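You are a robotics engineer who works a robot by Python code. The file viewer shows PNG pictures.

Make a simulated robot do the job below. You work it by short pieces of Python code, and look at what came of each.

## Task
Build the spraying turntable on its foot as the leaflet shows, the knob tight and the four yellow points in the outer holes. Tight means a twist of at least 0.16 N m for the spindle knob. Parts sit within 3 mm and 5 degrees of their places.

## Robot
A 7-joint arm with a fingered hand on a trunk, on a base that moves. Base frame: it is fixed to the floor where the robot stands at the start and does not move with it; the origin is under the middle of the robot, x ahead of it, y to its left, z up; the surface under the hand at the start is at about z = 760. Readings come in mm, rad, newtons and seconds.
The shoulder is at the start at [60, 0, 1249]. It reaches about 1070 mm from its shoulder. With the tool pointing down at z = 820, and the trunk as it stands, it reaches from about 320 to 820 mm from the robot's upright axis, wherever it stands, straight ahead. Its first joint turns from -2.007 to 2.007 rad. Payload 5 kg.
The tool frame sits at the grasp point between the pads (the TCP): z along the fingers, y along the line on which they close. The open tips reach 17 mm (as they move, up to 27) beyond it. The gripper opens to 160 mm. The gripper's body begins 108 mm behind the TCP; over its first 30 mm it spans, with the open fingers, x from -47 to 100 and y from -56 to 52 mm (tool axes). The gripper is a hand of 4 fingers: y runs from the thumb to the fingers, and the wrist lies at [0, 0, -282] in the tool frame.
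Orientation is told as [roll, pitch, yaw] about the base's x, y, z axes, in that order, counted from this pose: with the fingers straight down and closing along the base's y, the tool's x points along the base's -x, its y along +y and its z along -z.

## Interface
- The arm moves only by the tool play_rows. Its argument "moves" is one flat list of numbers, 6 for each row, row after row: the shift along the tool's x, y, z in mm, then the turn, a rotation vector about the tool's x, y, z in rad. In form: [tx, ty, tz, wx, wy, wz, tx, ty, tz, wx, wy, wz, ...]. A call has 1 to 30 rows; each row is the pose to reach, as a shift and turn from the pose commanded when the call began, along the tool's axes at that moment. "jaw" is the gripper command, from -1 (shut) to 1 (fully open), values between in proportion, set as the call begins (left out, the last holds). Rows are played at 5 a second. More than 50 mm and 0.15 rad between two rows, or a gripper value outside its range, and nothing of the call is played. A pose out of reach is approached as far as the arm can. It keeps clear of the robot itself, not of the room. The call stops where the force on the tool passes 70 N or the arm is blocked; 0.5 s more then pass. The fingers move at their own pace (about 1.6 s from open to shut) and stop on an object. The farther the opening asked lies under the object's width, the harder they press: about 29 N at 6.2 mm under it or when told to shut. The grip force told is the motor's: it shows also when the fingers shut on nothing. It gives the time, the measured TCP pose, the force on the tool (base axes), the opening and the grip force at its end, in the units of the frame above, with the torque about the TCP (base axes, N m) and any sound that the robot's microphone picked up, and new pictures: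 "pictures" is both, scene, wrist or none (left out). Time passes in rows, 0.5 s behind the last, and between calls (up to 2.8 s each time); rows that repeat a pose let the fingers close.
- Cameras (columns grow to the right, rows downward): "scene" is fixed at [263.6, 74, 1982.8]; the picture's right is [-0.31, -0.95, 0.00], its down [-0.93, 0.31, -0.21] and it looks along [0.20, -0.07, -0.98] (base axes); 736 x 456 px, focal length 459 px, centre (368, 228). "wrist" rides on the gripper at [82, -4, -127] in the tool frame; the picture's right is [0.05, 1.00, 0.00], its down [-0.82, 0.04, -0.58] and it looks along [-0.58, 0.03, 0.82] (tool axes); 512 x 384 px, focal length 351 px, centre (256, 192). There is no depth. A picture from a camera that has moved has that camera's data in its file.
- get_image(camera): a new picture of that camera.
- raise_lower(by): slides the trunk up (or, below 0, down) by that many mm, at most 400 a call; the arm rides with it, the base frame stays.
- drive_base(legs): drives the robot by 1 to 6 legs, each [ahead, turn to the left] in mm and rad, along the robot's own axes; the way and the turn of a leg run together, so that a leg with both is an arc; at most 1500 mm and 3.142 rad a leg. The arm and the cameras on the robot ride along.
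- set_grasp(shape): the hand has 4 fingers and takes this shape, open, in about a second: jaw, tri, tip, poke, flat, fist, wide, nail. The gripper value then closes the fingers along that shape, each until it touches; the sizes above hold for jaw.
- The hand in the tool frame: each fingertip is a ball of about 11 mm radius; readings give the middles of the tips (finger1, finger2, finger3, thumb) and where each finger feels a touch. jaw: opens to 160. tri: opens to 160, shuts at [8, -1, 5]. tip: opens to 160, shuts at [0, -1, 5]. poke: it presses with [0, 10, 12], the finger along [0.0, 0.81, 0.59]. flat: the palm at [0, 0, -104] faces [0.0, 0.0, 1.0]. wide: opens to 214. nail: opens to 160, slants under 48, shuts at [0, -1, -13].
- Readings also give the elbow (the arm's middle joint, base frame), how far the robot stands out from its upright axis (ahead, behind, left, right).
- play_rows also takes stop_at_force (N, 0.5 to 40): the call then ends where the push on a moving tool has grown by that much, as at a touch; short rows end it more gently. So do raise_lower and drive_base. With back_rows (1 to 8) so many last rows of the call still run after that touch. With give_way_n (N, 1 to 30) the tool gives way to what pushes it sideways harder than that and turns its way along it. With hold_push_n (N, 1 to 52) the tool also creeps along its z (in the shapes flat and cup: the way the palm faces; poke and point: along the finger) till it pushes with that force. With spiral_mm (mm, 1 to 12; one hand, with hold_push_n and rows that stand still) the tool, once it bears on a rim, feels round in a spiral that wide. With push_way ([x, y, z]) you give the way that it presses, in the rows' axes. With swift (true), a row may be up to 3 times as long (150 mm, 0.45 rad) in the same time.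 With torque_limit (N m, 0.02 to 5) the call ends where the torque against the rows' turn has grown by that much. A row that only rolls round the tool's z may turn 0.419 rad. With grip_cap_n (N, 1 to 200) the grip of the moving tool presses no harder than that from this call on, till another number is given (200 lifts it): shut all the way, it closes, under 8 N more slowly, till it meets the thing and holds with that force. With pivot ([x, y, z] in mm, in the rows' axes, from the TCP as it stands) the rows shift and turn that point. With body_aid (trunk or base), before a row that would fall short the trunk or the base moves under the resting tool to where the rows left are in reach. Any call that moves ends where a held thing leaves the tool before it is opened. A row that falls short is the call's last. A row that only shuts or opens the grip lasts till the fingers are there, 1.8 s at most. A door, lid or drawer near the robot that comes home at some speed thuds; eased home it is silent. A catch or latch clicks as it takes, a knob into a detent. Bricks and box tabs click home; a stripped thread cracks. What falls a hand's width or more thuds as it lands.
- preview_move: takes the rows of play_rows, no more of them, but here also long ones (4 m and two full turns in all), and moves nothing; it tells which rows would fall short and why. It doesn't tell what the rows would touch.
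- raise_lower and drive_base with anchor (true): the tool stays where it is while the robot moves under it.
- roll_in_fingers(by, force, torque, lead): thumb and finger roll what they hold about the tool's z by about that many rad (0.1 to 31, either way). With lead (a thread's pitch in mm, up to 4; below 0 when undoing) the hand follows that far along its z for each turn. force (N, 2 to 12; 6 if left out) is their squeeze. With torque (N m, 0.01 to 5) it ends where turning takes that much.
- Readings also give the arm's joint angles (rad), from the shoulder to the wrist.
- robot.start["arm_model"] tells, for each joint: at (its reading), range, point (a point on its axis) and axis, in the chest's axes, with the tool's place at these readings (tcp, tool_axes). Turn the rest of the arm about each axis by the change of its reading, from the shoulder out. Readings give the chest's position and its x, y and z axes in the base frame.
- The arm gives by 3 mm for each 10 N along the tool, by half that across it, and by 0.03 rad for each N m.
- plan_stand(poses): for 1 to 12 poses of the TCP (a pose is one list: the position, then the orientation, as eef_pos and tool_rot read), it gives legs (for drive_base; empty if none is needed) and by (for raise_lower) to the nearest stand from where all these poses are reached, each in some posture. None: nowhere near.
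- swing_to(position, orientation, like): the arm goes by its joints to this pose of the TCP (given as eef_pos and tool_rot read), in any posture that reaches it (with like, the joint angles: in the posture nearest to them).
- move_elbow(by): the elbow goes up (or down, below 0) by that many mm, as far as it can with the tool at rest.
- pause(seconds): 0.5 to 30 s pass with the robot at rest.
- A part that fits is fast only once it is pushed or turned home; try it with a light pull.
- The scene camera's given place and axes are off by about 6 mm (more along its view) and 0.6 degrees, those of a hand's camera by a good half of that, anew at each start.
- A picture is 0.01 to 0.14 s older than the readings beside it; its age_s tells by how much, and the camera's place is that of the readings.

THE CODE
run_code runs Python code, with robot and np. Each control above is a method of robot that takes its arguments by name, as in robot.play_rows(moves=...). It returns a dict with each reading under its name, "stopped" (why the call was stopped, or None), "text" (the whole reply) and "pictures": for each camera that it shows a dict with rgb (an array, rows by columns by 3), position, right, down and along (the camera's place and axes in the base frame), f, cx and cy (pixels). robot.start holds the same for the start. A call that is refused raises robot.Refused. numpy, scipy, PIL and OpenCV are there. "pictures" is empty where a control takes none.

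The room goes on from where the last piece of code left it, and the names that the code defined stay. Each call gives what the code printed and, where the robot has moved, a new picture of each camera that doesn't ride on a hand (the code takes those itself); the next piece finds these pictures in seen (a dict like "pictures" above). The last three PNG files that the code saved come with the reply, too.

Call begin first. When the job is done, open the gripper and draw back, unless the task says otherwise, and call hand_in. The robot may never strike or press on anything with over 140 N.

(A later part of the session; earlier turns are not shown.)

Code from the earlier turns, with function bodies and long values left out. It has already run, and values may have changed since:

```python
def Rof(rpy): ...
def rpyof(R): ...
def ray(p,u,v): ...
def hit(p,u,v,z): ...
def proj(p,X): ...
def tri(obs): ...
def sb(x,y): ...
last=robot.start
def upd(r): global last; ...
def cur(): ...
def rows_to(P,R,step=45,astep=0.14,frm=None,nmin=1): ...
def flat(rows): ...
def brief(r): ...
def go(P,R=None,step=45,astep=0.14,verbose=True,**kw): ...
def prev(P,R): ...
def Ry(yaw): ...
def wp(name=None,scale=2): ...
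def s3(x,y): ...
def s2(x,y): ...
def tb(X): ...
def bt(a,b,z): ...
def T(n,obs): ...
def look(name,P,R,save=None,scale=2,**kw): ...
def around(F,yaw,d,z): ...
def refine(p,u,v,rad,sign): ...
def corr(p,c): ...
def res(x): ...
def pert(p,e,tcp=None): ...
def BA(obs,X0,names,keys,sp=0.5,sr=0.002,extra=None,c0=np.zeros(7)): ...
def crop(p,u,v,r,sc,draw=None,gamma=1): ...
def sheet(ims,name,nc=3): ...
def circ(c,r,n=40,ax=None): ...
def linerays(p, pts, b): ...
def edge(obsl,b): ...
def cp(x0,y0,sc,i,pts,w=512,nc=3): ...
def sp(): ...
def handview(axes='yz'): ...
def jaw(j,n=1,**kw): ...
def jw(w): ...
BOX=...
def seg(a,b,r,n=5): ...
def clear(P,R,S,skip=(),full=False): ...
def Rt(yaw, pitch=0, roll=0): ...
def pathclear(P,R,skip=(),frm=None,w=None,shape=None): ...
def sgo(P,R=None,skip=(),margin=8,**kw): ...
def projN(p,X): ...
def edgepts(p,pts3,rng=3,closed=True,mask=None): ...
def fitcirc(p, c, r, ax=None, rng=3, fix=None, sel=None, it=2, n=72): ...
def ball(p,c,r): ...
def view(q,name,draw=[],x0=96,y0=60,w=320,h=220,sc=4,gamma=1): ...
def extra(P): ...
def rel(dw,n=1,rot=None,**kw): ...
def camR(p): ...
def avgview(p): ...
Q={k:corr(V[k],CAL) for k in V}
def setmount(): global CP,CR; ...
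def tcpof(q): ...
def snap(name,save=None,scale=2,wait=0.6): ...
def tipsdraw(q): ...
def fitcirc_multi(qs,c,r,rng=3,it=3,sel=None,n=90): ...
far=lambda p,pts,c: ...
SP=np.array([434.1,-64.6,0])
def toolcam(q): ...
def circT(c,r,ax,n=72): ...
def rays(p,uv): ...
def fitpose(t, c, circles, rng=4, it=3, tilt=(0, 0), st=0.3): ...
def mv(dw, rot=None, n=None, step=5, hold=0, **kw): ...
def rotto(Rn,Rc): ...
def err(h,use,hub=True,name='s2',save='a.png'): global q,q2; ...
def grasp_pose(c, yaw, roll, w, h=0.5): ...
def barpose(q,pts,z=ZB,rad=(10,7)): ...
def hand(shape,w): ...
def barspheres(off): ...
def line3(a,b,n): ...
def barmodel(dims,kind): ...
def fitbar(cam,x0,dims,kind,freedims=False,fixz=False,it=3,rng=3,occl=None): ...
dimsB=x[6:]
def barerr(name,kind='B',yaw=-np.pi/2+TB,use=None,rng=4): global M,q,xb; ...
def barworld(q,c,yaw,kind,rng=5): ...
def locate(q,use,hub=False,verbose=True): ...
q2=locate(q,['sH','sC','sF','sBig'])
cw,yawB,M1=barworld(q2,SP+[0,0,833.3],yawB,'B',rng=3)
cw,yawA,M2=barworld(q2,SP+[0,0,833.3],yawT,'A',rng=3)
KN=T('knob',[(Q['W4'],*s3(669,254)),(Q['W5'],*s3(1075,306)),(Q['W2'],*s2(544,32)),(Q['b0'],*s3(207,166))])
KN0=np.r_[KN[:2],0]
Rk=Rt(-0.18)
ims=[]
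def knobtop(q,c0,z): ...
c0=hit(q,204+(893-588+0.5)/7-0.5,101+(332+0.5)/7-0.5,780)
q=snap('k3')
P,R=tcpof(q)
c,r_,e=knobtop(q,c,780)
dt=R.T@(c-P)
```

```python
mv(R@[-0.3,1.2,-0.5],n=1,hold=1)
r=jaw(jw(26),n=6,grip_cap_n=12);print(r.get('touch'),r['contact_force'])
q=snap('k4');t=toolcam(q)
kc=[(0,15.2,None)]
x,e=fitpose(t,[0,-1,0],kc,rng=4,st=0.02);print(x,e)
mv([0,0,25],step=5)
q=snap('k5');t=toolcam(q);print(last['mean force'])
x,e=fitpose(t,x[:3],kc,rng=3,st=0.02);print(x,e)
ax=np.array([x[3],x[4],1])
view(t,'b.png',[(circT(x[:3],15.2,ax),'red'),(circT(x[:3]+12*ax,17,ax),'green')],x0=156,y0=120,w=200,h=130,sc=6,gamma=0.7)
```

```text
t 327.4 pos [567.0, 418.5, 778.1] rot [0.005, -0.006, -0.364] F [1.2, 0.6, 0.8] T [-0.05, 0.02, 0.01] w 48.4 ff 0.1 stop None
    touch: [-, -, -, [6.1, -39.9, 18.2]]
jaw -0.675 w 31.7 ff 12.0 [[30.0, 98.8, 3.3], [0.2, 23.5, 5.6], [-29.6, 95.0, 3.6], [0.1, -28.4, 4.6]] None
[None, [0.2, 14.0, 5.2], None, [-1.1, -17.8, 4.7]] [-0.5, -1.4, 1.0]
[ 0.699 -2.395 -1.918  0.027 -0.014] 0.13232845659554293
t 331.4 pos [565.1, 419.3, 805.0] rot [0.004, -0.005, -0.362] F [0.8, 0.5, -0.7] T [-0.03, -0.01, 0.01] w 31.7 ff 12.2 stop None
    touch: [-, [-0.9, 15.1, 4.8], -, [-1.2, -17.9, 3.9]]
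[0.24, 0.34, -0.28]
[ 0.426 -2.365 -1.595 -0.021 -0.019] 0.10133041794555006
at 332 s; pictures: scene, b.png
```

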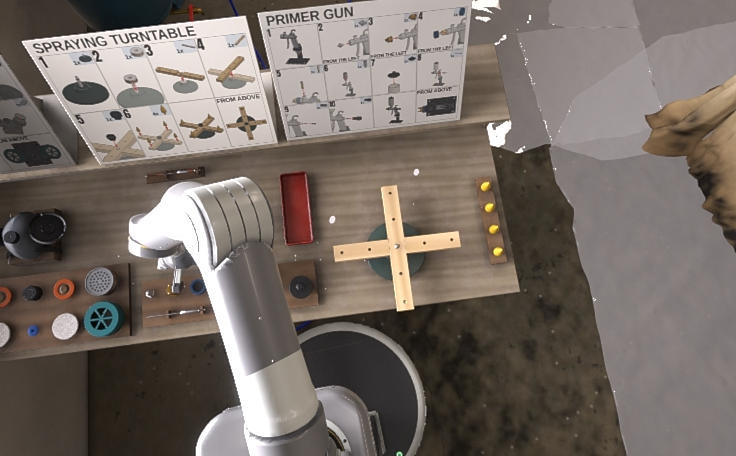

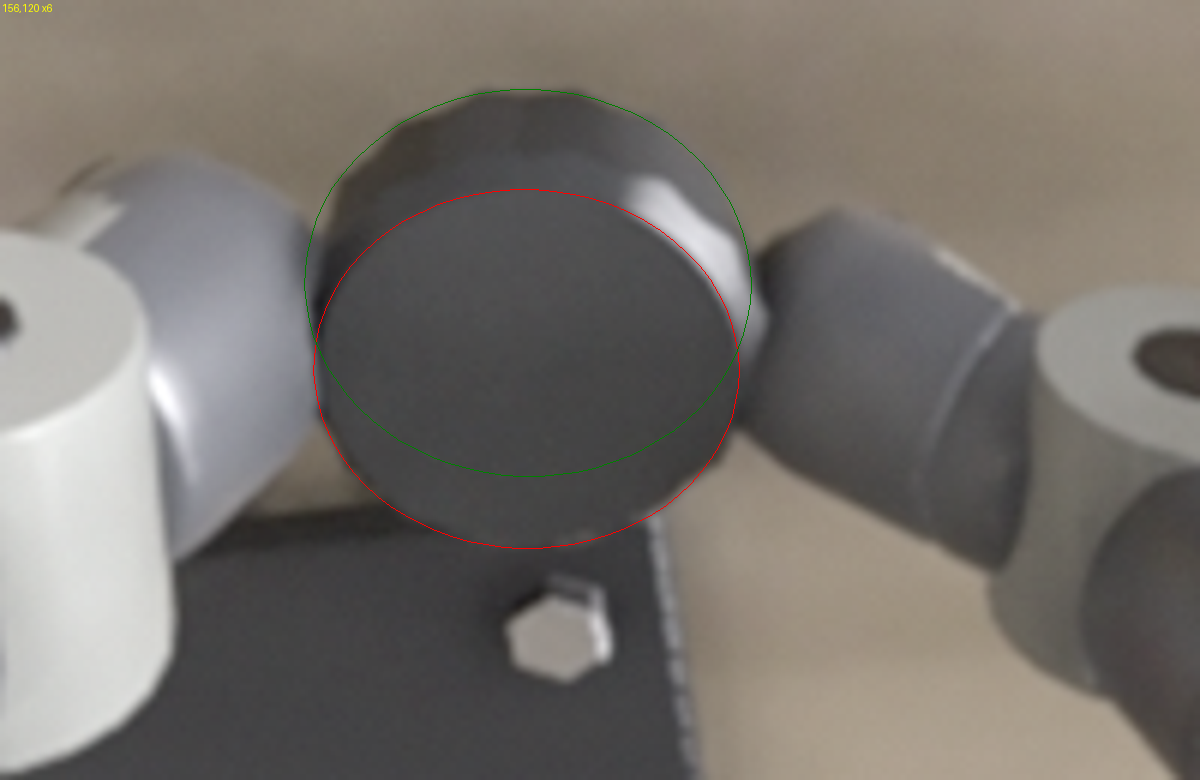

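```python
xk=x.copy()
sgo(bt(465,520,880),Rk,step=15,margin=5)
sgo(bt(460,520,1070),Rk,step=30)
sgo(bt(440,100,1070),Rt(0.4),step=35)
Rs=Rt(0.785)
sgo(SP+[0,0,895],Rs,step=25)
q=snap('k6','a.png');print(last['text'])
```

```text
t 333.6 pos [554.6, 424.0, 879.7] rot [-0.002, 0.002, -0.362] F [-0.5, -0.5, -0.4] T [0.03, -0.01, -0.05] w 31.7 ff 12.4 stop None
t 335.4 pos [545.1, 428.1, 1071.0] rot [0.0, 0.002, -0.372] F [0.4, -0.5, 0.4] T [0.03, 0.04, -0.02] w 31.7 ff 12.1 stop None
t 338.6 pos [452.9, 16.5, 1067.0] rot [0.003, -0.002, 0.214] F [0.1, -0.2, -0.3] T [-0.02, -0.02, 0.0] w 31.8 ff 12.2 stop None
t 340.7 pos [434.3, -65.2, 896.2] rot [-0.002, 0.004, 0.605] F [0.1, -0.5, 0.5] T [-0.06, 0.07, -0.02] w 31.8 ff 12.0 stop None
time_s: 341.3
eef_pos: [431.6, -64.2, 896.4]
tool_rot: [-0.004, 0.006, 0.601]
contact_force: [0.4, -0.4, -0.3]
mean force: [-0.18, -0.19, 0.04]
torque: [-0.03, -0.04, 0.03]
grip_width: 31.8
finger_force: 12.0
shape: tip
fingertips: [[30.3, 95.1, 3.4], [0.2, 23.5, 5.6], [-29.6, 95.0, 3.6], [0.1, -28.4, 4.6]]
touch: [-, [0.2, 15.3, 4.6], -, [-2.0, -18.4, 4.1]]
joint angles: [1.319, 0.922, 0.84, 2.086, -1.375, 0.826, -2.169]
elbow: [165.5, -85.6, 1467.8]
trunk travel left (down, up): [-862.0, 128.0]
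robot x, y, heading: [29.2, 240.0, -0.1]
stands out: [499.0, 302.0, 345.0, 388.0]
chest position: [27.2, 237.3, 1253.3]
chest axes: [[0.9947, -0.103, 0.0], [0.103, 0.9947, 0.0002], [0.0, -0.0002, 1.0]]
at 341 s; pictures: scene, a.png
```

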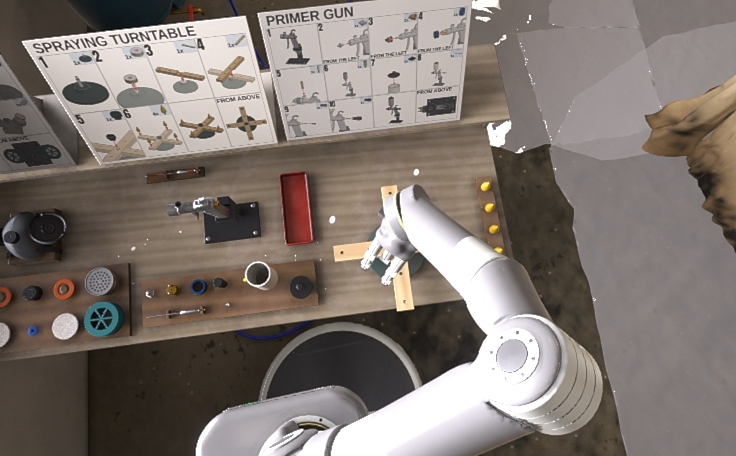

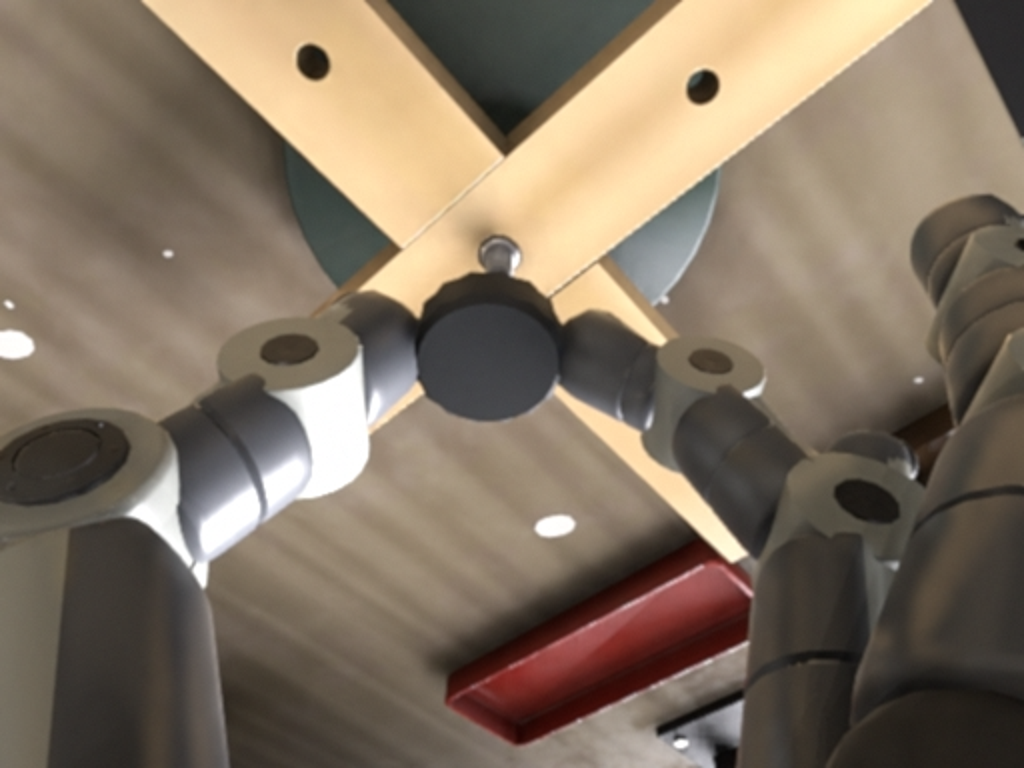

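```python
def knoberr(name,use=('sA','sBig','sF')):
    global q,q2,xk
    q=snap(name,wait=0.5);t=toolcam(q)
    xk,e=fitpose(t,xk[:3],kc,rng=3,st=0.01,tilt=(0,0))
    q2=locate(q,list(use));P,R=tcpof(q2)
    bot=P+R@(xk[:3]+[0,0,20]);print('inhand',xk,round(e,2),'err',bot-SP,rpyof(R));return bot-SP
e=knoberr('k7')
print(fitcirc(q2,SP+[0,0,833.4],6.25,rng=2))
P,R=tcpof(q2)
mv([-e[0],-e[1],849.5-e[2]],rot=rotto(Rs,R),step=8)
e=knoberr('k8')
RA=Rt(yawA);RB=Rt(yawB);c_=SP+[0,0,833.3]
view(q2,'a.png',[(m@RB.T+c_,'red') for m in barmodel(dimsB,'B')]+[(m@RA.T+c_,'blue') for m in barmodel(dimsB,'A')],x0=96,y0=0,w=320,h=260,sc=4)
```

```text
locate [0.087 0.001 0.136] [ 0.013  0.042 -0.043] [-0.  0. -0. -0.  0.  0.]
inhand [ 0.474 -2.408 -1.605  0.01  -0.037] 0.05 err [ -1.879  -3.184 877.752] [-0.003  0.005  0.602]
(array([434.135, -64.789, 833.4  ]), np.float64(6.27590719967625), np.float64(0.10092534619066296), np.int64(59))
t 343.0 pos [436.0, -61.2, 868.0] rot [0.004, 0.0, 0.602] F [0.0, 0.6, -0.8] T [-0.01, 0.06, 0.01] w 31.8 ff 11.7 stop None
    touch: [-, [-0.1, 14.6, 4.8], -, [-1.1, -17.8, 3.3]]
locate [-0.827  0.049  0.394] [0.004 0.198 0.434] [ 0.   0.1 -0.3 -0.1  0.2 -0.1]
inhand [ 0.494 -2.406 -1.663  0.012 -0.031] 0.05 err [  1.222   0.603 850.441] [ 0.003 -0.001  0.601]
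at 343 s; pictures: scene, a.png
```

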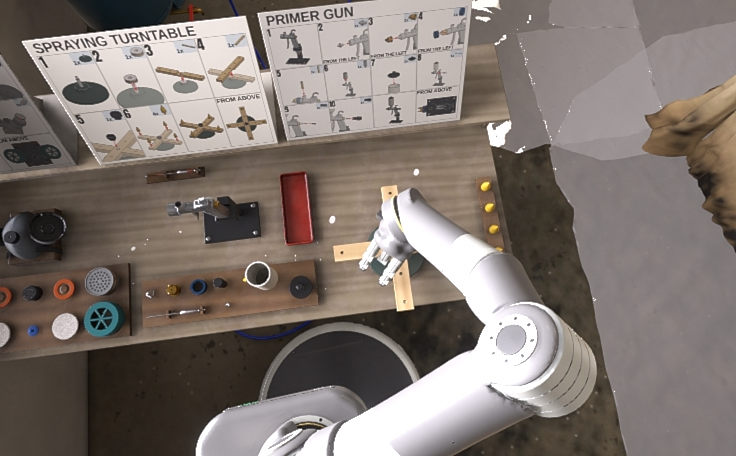

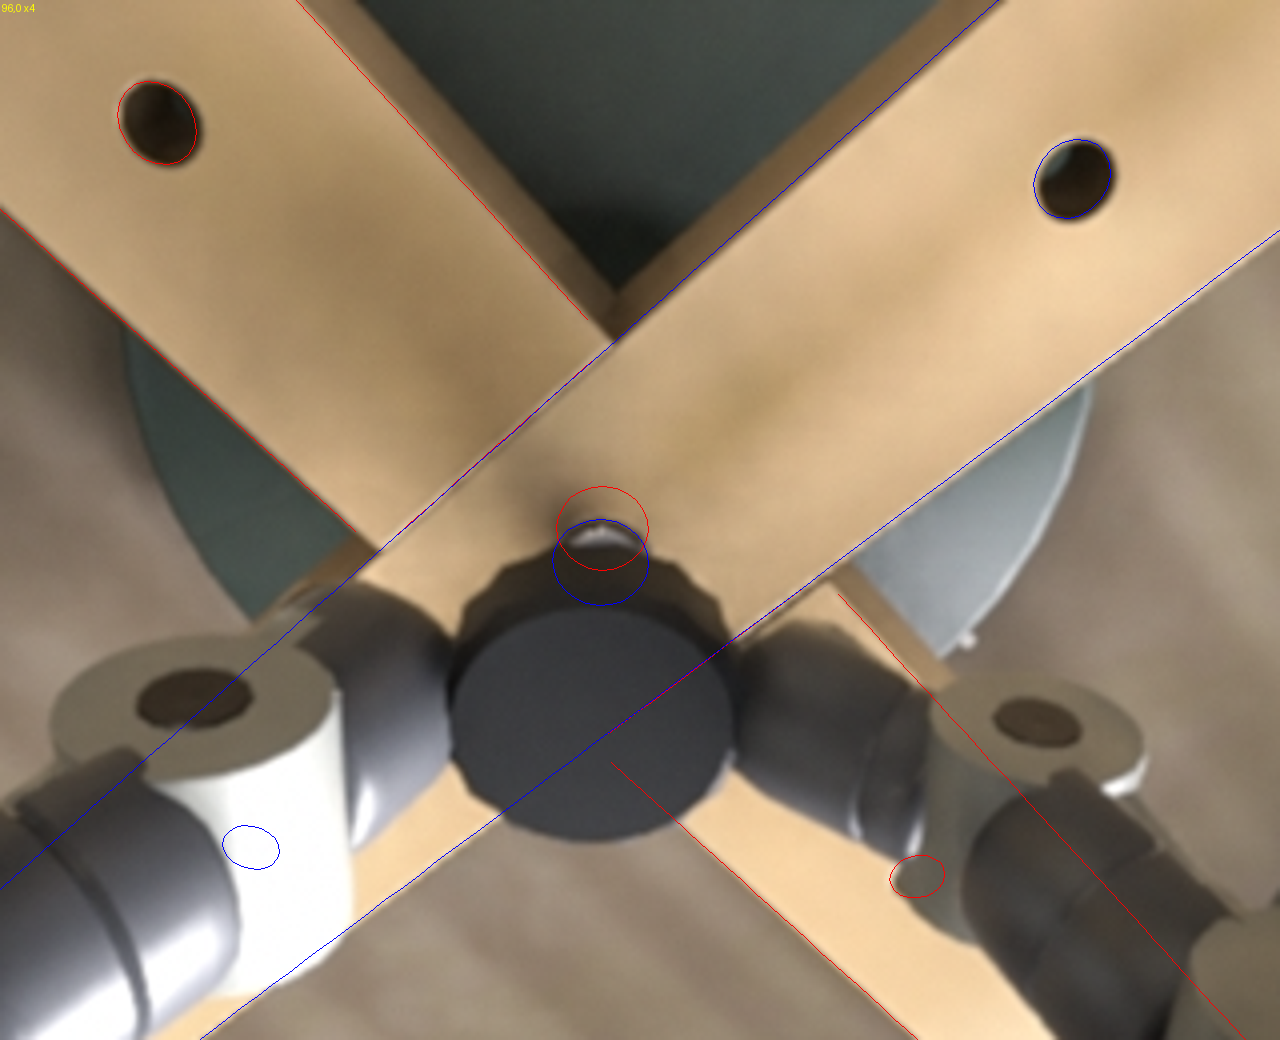

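```python
P,R=tcpof(q2)
mv(np.r_[-e[:2],-2.0]+R[:,1]*0.3,n=1,hold=1)
e=knoberr('k9')
if np.linalg.norm(e[:2]-R[:2,1]*0.3)>0.5:
    mv(np.r_[-e[:2]+R[:2,1]*0.3,0]*0.8,n=1,hold=1);e=knoberr('k9')
mv([0,0,-10],step=0.6,stop_at_force=3)
e=knoberr('k10');print(last['mean force'],last['torque'])
view(q2,'a.png',[],x0=156,y0=100,w=200,h=130,sc=6,gamma=0.7)
```

```text
t 343.9 pos [434.6, -62.7, 864.6] rot [0.002, 0.0, 0.602] F [1.0, 0.0, 0.5] T [0.02, 0.0, -0.02] w 31.8 ff 12.4 stop None
    touch: [-, [-0.2, 15.5, 5.2], -, [-0.7, -17.9, 4.3]]
locate [-0.473  0.215  0.919] [0.296 0.212 0.015] [ 0.   0.  -0.3 -0.   0.2  0. ]
inhand [ 0.539 -2.391 -1.73   0.012 -0.036] 0.05 err [ -0.085  -0.212 848.239] [ 0.002 -0.001  0.602]
t 347.5 pos [434.4, -61.3, 859.6] rot [0.003, -0.003, 0.6] F [-1.0, 0.7, 1.0] T [-0.01, -0.01, 0.01] w 30.5 ff 12.3 stop stopped in row 13: the force on the tool changed by as much as was asked; the commanded pose now lies on the row's line, as far along as the tool got
    touch: [-, [0.0, 14.1, 5.9], -, [0.0, -17.9, 3.9]]
locate [-2.207  0.4    2.502] [ 0.42   0.928 -0.105] [ 0.   0.1 -1.7 -1.6  1.3  0.2]
inhand [ 0.225 -2.778 -0.972  0.015 -0.018] 0.06 err [ -1.212   0.949 843.174] [ 0.004 -0.001  0.6  ]
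[-1.84, 0.6, 0.58] [-0.02, 0.04, 0.0]
at 348 s; pictures: scene, a.png
```

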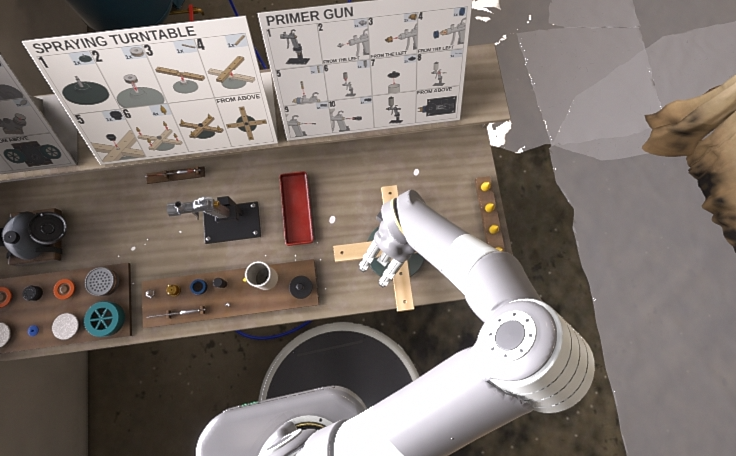

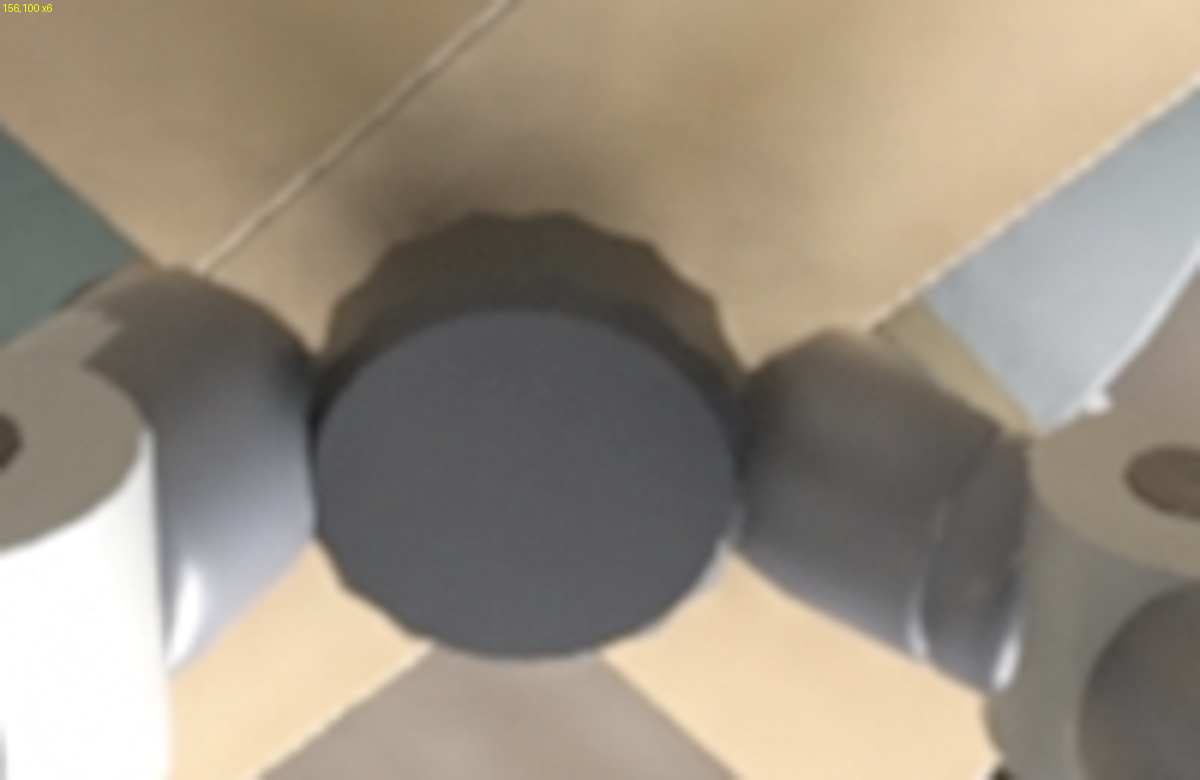

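```python
mv([-0.4,0.15,0],n=1)
pvk=[0.2,-2.6,0.]
z0=cur()[0][2]
rows=[[0,0,0,0,0,0.14*(i+1)] for i in range(22)]
print(robot.preview_move(moves=flat(rows))['text'])
r=upd(robot.play_rows(moves=flat(rows),pivot=pvk,hold_push_n=2.5,torque_limit=0.12));print(r['text'])
q=snap('k11','a.png');t=toolcam(q);xk,e=fitpose(t,xk[:3],kc,rng=3,st=0.01);P,R=tcpof(q);print(xk,P+R@xk[:3]-SP,last['mean force'])
```

```text
t 348.2 pos [434.6, -61.3, 859.7] rot [0.005, -0.003, 0.6] F [-1.5, 1.0, 0.7] T [0.0, -0.02, -0.01] w 30.5 ff 12.0 stop None
    touch: [-, [0.1, 14.0, 4.8], -, [0.0, -18.3, 3.6]]
every row is in reach
fingertips at the last pose, as now bent (base frame): [[517.0, -119.0, 855.0], [448.0, -80.0, 854.0], [470.0, -156.0, 855.0], [418.0, -40.0, 855.0]]
time_s: 353.1
eef_pos: [435.1, -67.0, 858.5]
tool_rot: [-0.003, 0.001, -2.481]
contact_force: [-6.5, -0.1, 0.9]
torque: [0.03, 0.04, 0.06]
grip_width: 29.8
finger_force: 11.9
shape: tip
fingertips: [[30.3, 95.1, 3.4], [-0.1, 21.2, 5.3], [-29.6, 95.0, 3.6], [0.3, -29.0, 3.7]]
touch: [-, [0.2, 12.5, 4.7], -, [0.5, -20.4, 3.9]]
joint angles: [0.937, 0.824, 0.38, 2.047, -0.866, 0.476, 0.716]
elbow: [257.9, -27.8, 1490.0]
joints allow a turn about the tool's z of: [4.189, -3.84]
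trunk travel left (down, up): [-862.0, 128.0]
robot x, y, heading: [29.1, 240.0, -0.1]
stands out: [542.0, 302.0, 345.0, 366.0]
chest position: [26.5, 237.4, 1252.9]
chest axes: [[0.9947, -0.1031, 0.0005], [0.1031, 0.9947, 0.0001], [-0.0005, -0.0001, 1.0]]
[ 1.566 -3.951 -4.459  0.049 -0.005] [  0.862   0.885 862.918] [-6.51, 0.28, 0.55]
at 354 s; pictures: scene, a.png
```

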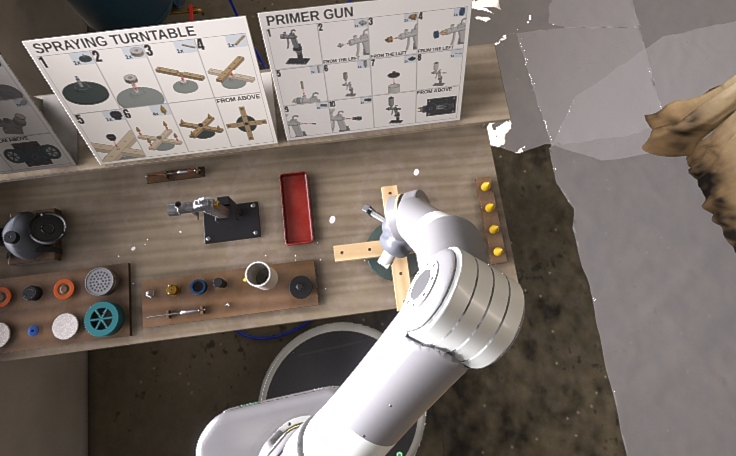

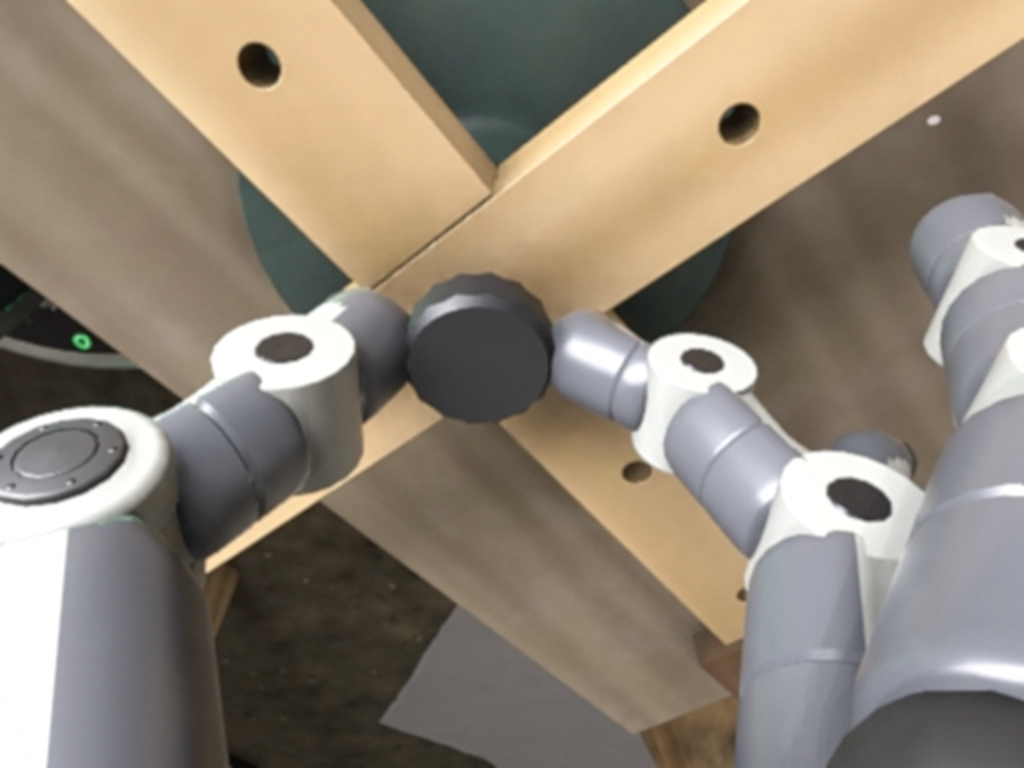

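```python
def relax(n=3,k=0.25,zt=None):
    for _ in range(n):
        r=upd(robot.pause(seconds=0.8));F=np.array(r['mean force']);print('  F',F,r['eef_pos'],r['torque'])
        d=F*k;d[2]=0 if zt is None else (F[2]-zt)*0.3
        if np.linalg.norm(F[:2])<1.0 and abs(d[2])<0.3: break
        mv(d,n=1)
relax()
mv([0,0,2.0],n=3,stop_at_force=4)
r=upd(robot.pause(seconds=0.8));print(r['mean force'],r['eef_pos'])
```

```text
F [-6.13 -0.02  0.23] [435.1, -67.0, 858.4] [0.0, 0.01, 0.04]
t 354.9 pos [434.7, -66.8, 858.4] rot [-0.002, 0.001, -2.484] F [-2.8, -0.8, -0.1] T [-0.04, -0.02, 0.01] w 30.1 ff 12.4 stop None
    touch: [-, [0.3, 12.5, 4.7], -, [0.1, -18.4, 4.5]]
  F [-3.35 -0.52  0.02] [434.7, -66.7, 858.4] [-0.01, -0.04, 0.05]
t 356.0 pos [434.6, -66.9, 858.4] rot [0.0, 0.003, -2.485] F [-2.4, 1.2, -0.2] T [0.01, -0.02, 0.05] w 30.1 ff 11.9 stop None
    touch: [-, [-0.3, 12.7, 5.0], -, [0.1, -18.9, 3.5]]
  F [-1.65  0.34  0.18] [435.4, -66.0, 858.3] [-0.03, -0.02, 0.03]
t 357.2 pos [435.0, -65.8, 858.3] rot [0.002, 0.003, -2.478] F [0.8, 0.1, 0.1] T [-0.04, -0.02, 0.01] w 30.5 ff 11.6 stop None
    touch: [-, [0.1, 14.1, 5.2], -, [0.3, -18.7, 3.8]]
t 358.5 pos [435.0, -65.8, 858.5] rot [0.002, 0.003, -2.478] F [-0.3, 0.7, -0.9] T [0.03, -0.02, 0.0] w 30.7 ff 11.7 stop stopped in row 3: the force on the tool changed by as much as was asked; the commanded pose now lies on the row's line, as far along as the tool got
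    touch: [-, [0.1, 14.8, 5.2], -, [0.0, -18.6, 3.5]]
[-0.38, 0.59, -1.17] [435.0, -65.8, 858.4]
at 359 s; pictures: scene
```

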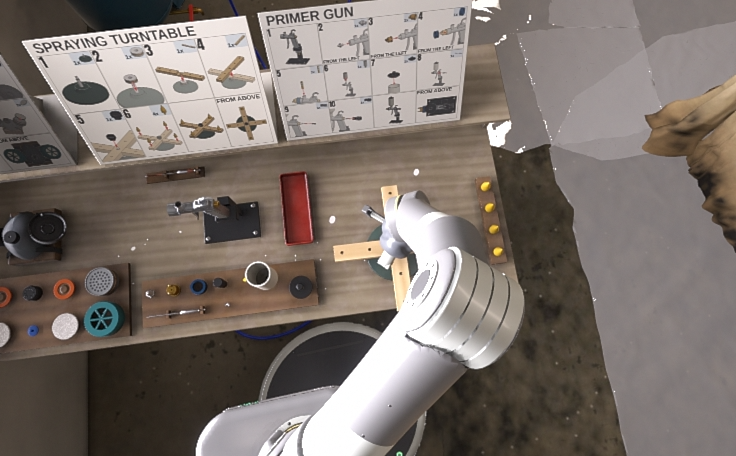

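```python
mv([0,0,-0.5],n=1)
q=snap('k12','b.png')
r=upd(robot.roll_in_fingers(by=12.5,force=6,torque=0.1,lead=1.5));print(r['text'])
q=snap('k13','a.png')
for k in ('k12','k13'):
    t=toolcam(Q[k]);x,e=fitpose(t,[0,-2.6,-1],kc,rng=3,st=0.003);P,R=tcpof(Q[k]);print(x,e,P+R@x[:3]-SP)
```

```text
t 359.6 pos [434.9, -65.7, 858.3] rot [0.002, 0.003, -2.478] F [1.3, 0.1, 0.3] T [-0.03, -0.06, -0.01] w 30.7 ff 11.9 stop None
    touch: [-, [0.1, 14.1, 5.1], -, [0.2, -19.1, 3.3]]
time_s: 399.9
eef_pos: [434.6, -62.9, 856.2]
tool_rot: [0.001, -0.009, 0.712]
contact_force: [-0.2, -0.8, -0.5]
mean force: [-0.22, -0.18, 0.15]
torque: [-0.03, -0.03, -0.02]
grip_width: 38.4
finger_force: 0.1
shape: tip
fingertips: [[30.0, 125.4, -15.3], [0.4, 29.9, 6.1], [-30.0, 123.1, -14.8], [0.5, -32.8, 4.6]]
joint angles: [0.0, 0.946, -0.693, 2.058, 0.988, 0.707, 2.168]
elbow: [413.6, 173.0, 1452.2]
trunk travel left (down, up): [-862.0, 128.0]
robot x, y, heading: [29.2, 240.0, -0.1]
stands out: [508.0, 302.0, 345.0, 346.0]
chest position: [26.9, 238.8, 1252.6]
chest axes: [[0.9947, -0.103, -0.0001], [0.103, 0.9947, 0.0], [0.0001, 0.0, 1.0]]
fingers rolled: 12.497
strokes: 5
[ 1.929 -2.672 -4.023  0.045 -0.011] 0.11578350763918799 [  0.853   1.27  863.   ]
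[-0.856 -1.42  -0.303  0.018 -0.015] 0.04546906012201468 [  1.122   0.659 856.513]
at 400 s; pictures: scene, b.png, a.png
```

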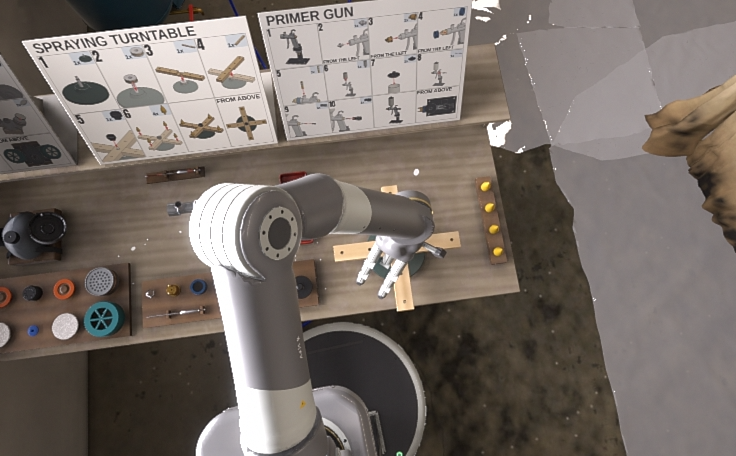

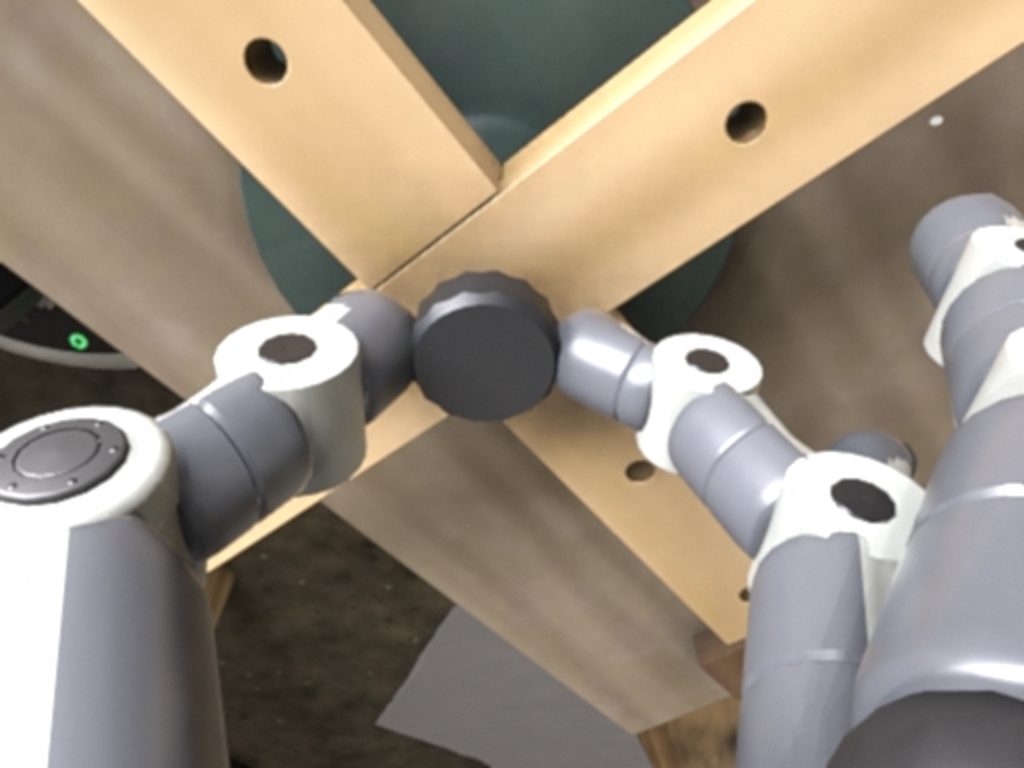

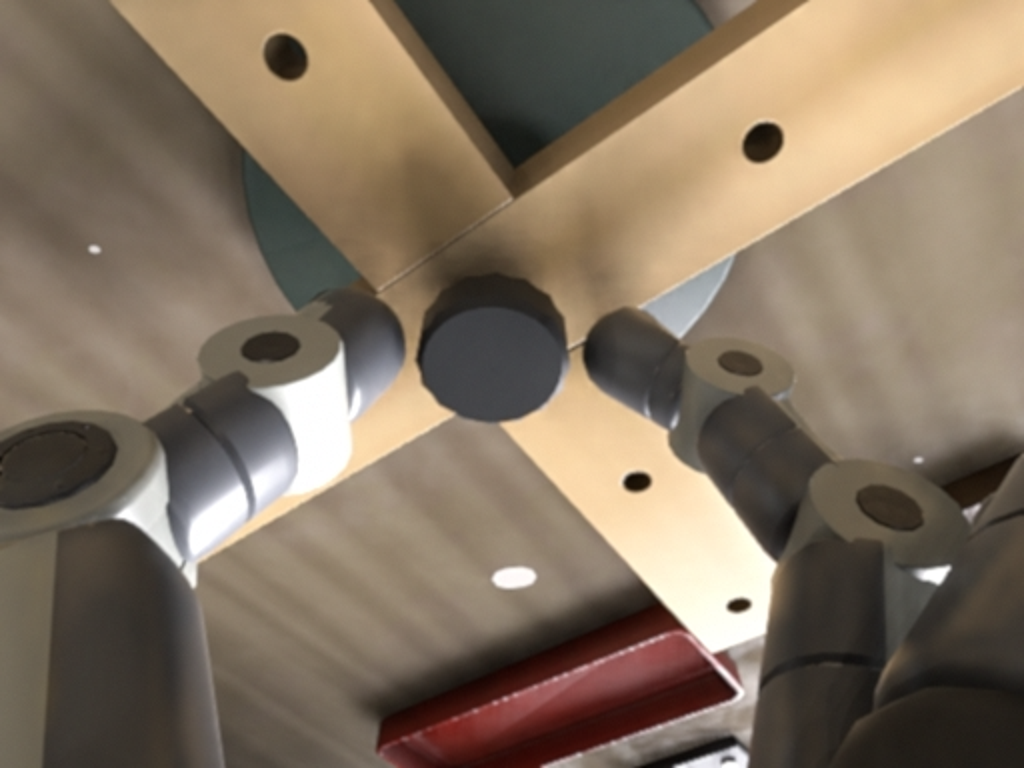

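```python
r=upd(robot.roll_in_fingers(by=12.5,force=7,torque=0.1,lead=1.3));print(r['text'])
q=snap('k14','a.png')
for k in ('k14',):
    t=toolcam(Q[k]);x,e=fitpose(t,[0,-1.6,-0.5],kc,rng=4,st=0.003);P,R=tcpof(Q[k]);print(x,e,P+R@x[:3]-SP)
```

```text
time_s: 447.0
eef_pos: [434.6, -64.6, 854.1]
tool_rot: [0.005, -0.009, 0.679]
contact_force: [0.6, 0.4, -0.8]
mean force: [-0.03, 0.09, 0.12]
torque: [-0.01, -0.02, 0.02]
grip_width: 38.2
finger_force: 0.2
shape: tip
fingertips: [[30.0, 124.6, -14.4], [0.4, 28.1, 6.4], [-29.5, 124.1, -13.4], [0.8, -31.7, 4.0]]
joint angles: [-0.093, 1.03, -0.808, 2.053, 1.072, 0.831, 2.103]
elbow: [433.8, 195.5, 1429.7]
trunk travel left (down, up): [-861.0, 129.0]
robot x, y, heading: [29.2, 240.0, -0.1]
stands out: [507.0, 302.0, 345.0, 345.0]
chest position: [26.9, 238.8, 1252.6]
chest axes: [[0.9947, -0.103, -0.0001], [0.103, 0.9947, 0.0], [0.0001, 0.0, 1.0]]
fingers rolled: 9.652
strokes: 5
stopped: the twist at the wrist rose to the torque asked for
[-1.258 -0.832 -1.443  0.02  -0.022] 0.05262897899830499 [  1.427   0.53  855.644]
at 448 s; pictures: scene, a.png
```

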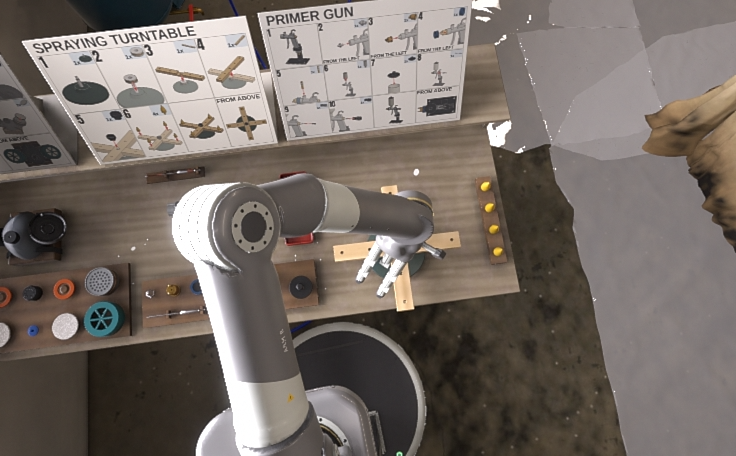

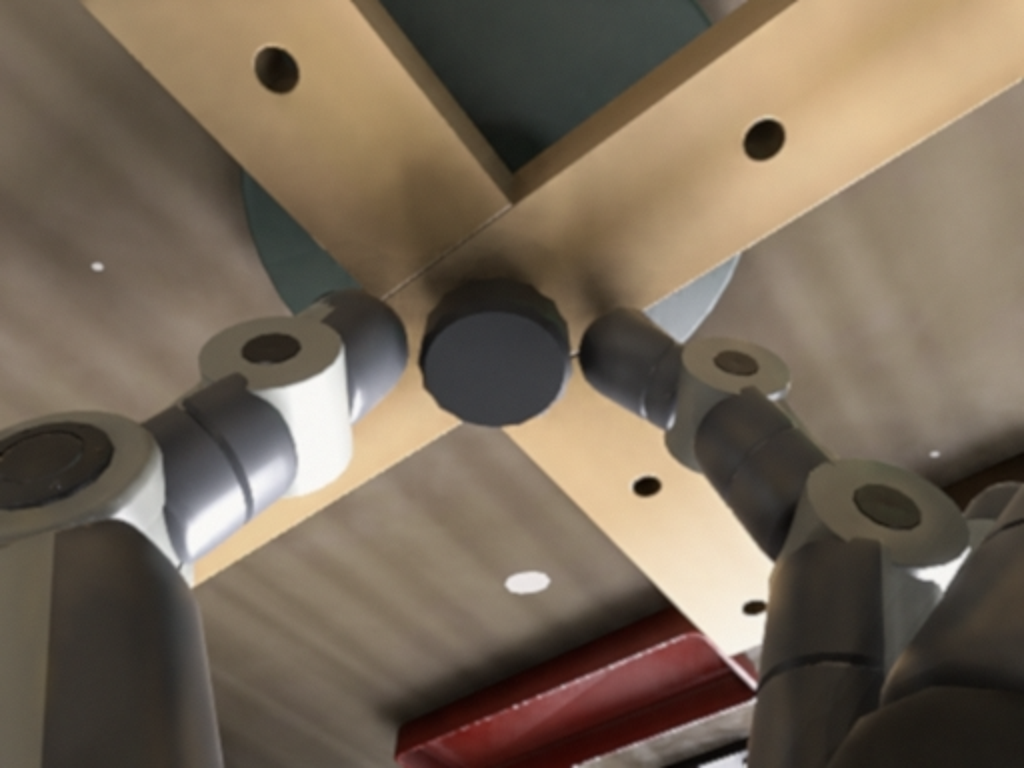

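```python
q2=locate(q,['sA','sBig','sF']);P,R=tcpof(q2);print(P,P+R@x[:3]-SP)
cw,yawB,M1=barworld(q2,SP+[0,0,833.3],yawB,'B',rng=3)
jaw(jw(48),n=2)
mv([0,0,50],step=10)
BOX['knobon']=(420,456,-2,34,833,858)
Rv=Rt(0.785,-0.6)
Pv=SP+[0,0,880]-Rt(0.785)[:,0]*(-30)
print(pathclear(Pv,Rv));prev(Pv,Rv)
```

```text
locate [-0.612  0.197 -0.398] [-0.262  0.102  0.552] [-0.   0.1  0.  -0.1  0.  -0. ]
[433.42  -64.002 853.798] [  0.816   0.727 855.247]
centre [434.27  -64.28  832.954] table [438.684  16.7   832.954] rot [ 0.005 -0.006 -0.001] yaw -1.5756216446031517 0.2
jaw -0.4 w 48.1 ff 0.1 [[30.0, 124.6, -14.4], [0.4, 32.9, 6.0], [-30.3, 123.5, -12.6], [0.3, -35.7, 3.7]] None
t 449.8 pos [434.1, -64.7, 903.0] rot [0.005, -0.009, 0.679] F [-0.9, -0.8, -0.6] T [0.0, -0.03, 0.0] w 48.3 ff 0.1 stop None
(np.float64(18.649544258995874), np.float64(0.896551724137931), ({'knobon': 18.6, 'crossB': 31.0, 'crossA': 31.2, 'board1': 175.2, 'cup': 195.6}, 105.9))
every row is in reach
fingertips at the last pose, as now bent (base frame): [[313.0, 3.0, 876.0], [394.0, -51.0, 876.0], [355.0, 31.0, 909.0], [432.0, -109.0, 878.0]]
at 450 s; pictures: scene
```

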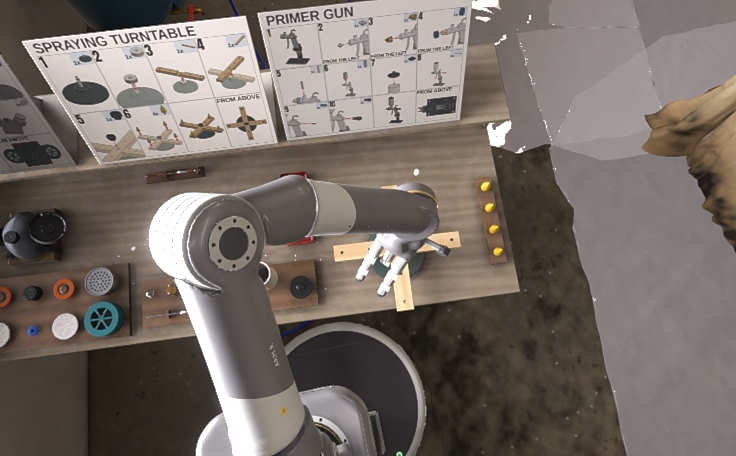

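```python
Rv=Rt(0.785,-0.7);Pv=SP+[0,0,878]+Rt(0.785)[:,0]*35
sgo(Pv,Rv,step=15,astep=0.1)
q=snap('k15');q2=locate(q,['sBig'])
u,v=proj(q2,SP+[0,0,843])
crop(q2,u,v,60,8,gamma=0.6).save('a.png')
crop(q2,u,v,60,8,[(circ(SP+[0,0,833.4],11),'blue'),(circ(SP+[0,0,853.4],15.2),'red'),(circ(SP+[0,0,841.4],17),'green')]+[(m@Rt(yawB).T+SP+[0,0,833.3],'yellow') for m in barmodel(dimsB,'B')[:6]],gamma=0.6).save('b.png')
```

```text
t 451.7 pos [405.8, -82.0, 880.1] rot [0.0, -0.702, 0.597] F [0.3, -0.4, -0.5] T [-0.02, 0.0, -0.01] w 48.3 ff 0.1 stop None
locate [  0.327 -19.427 -13.051] [-0.379  0.156 -0.301] [-0.1 -0.1]
at 452 s; pictures: scene, a.png, b.png
```

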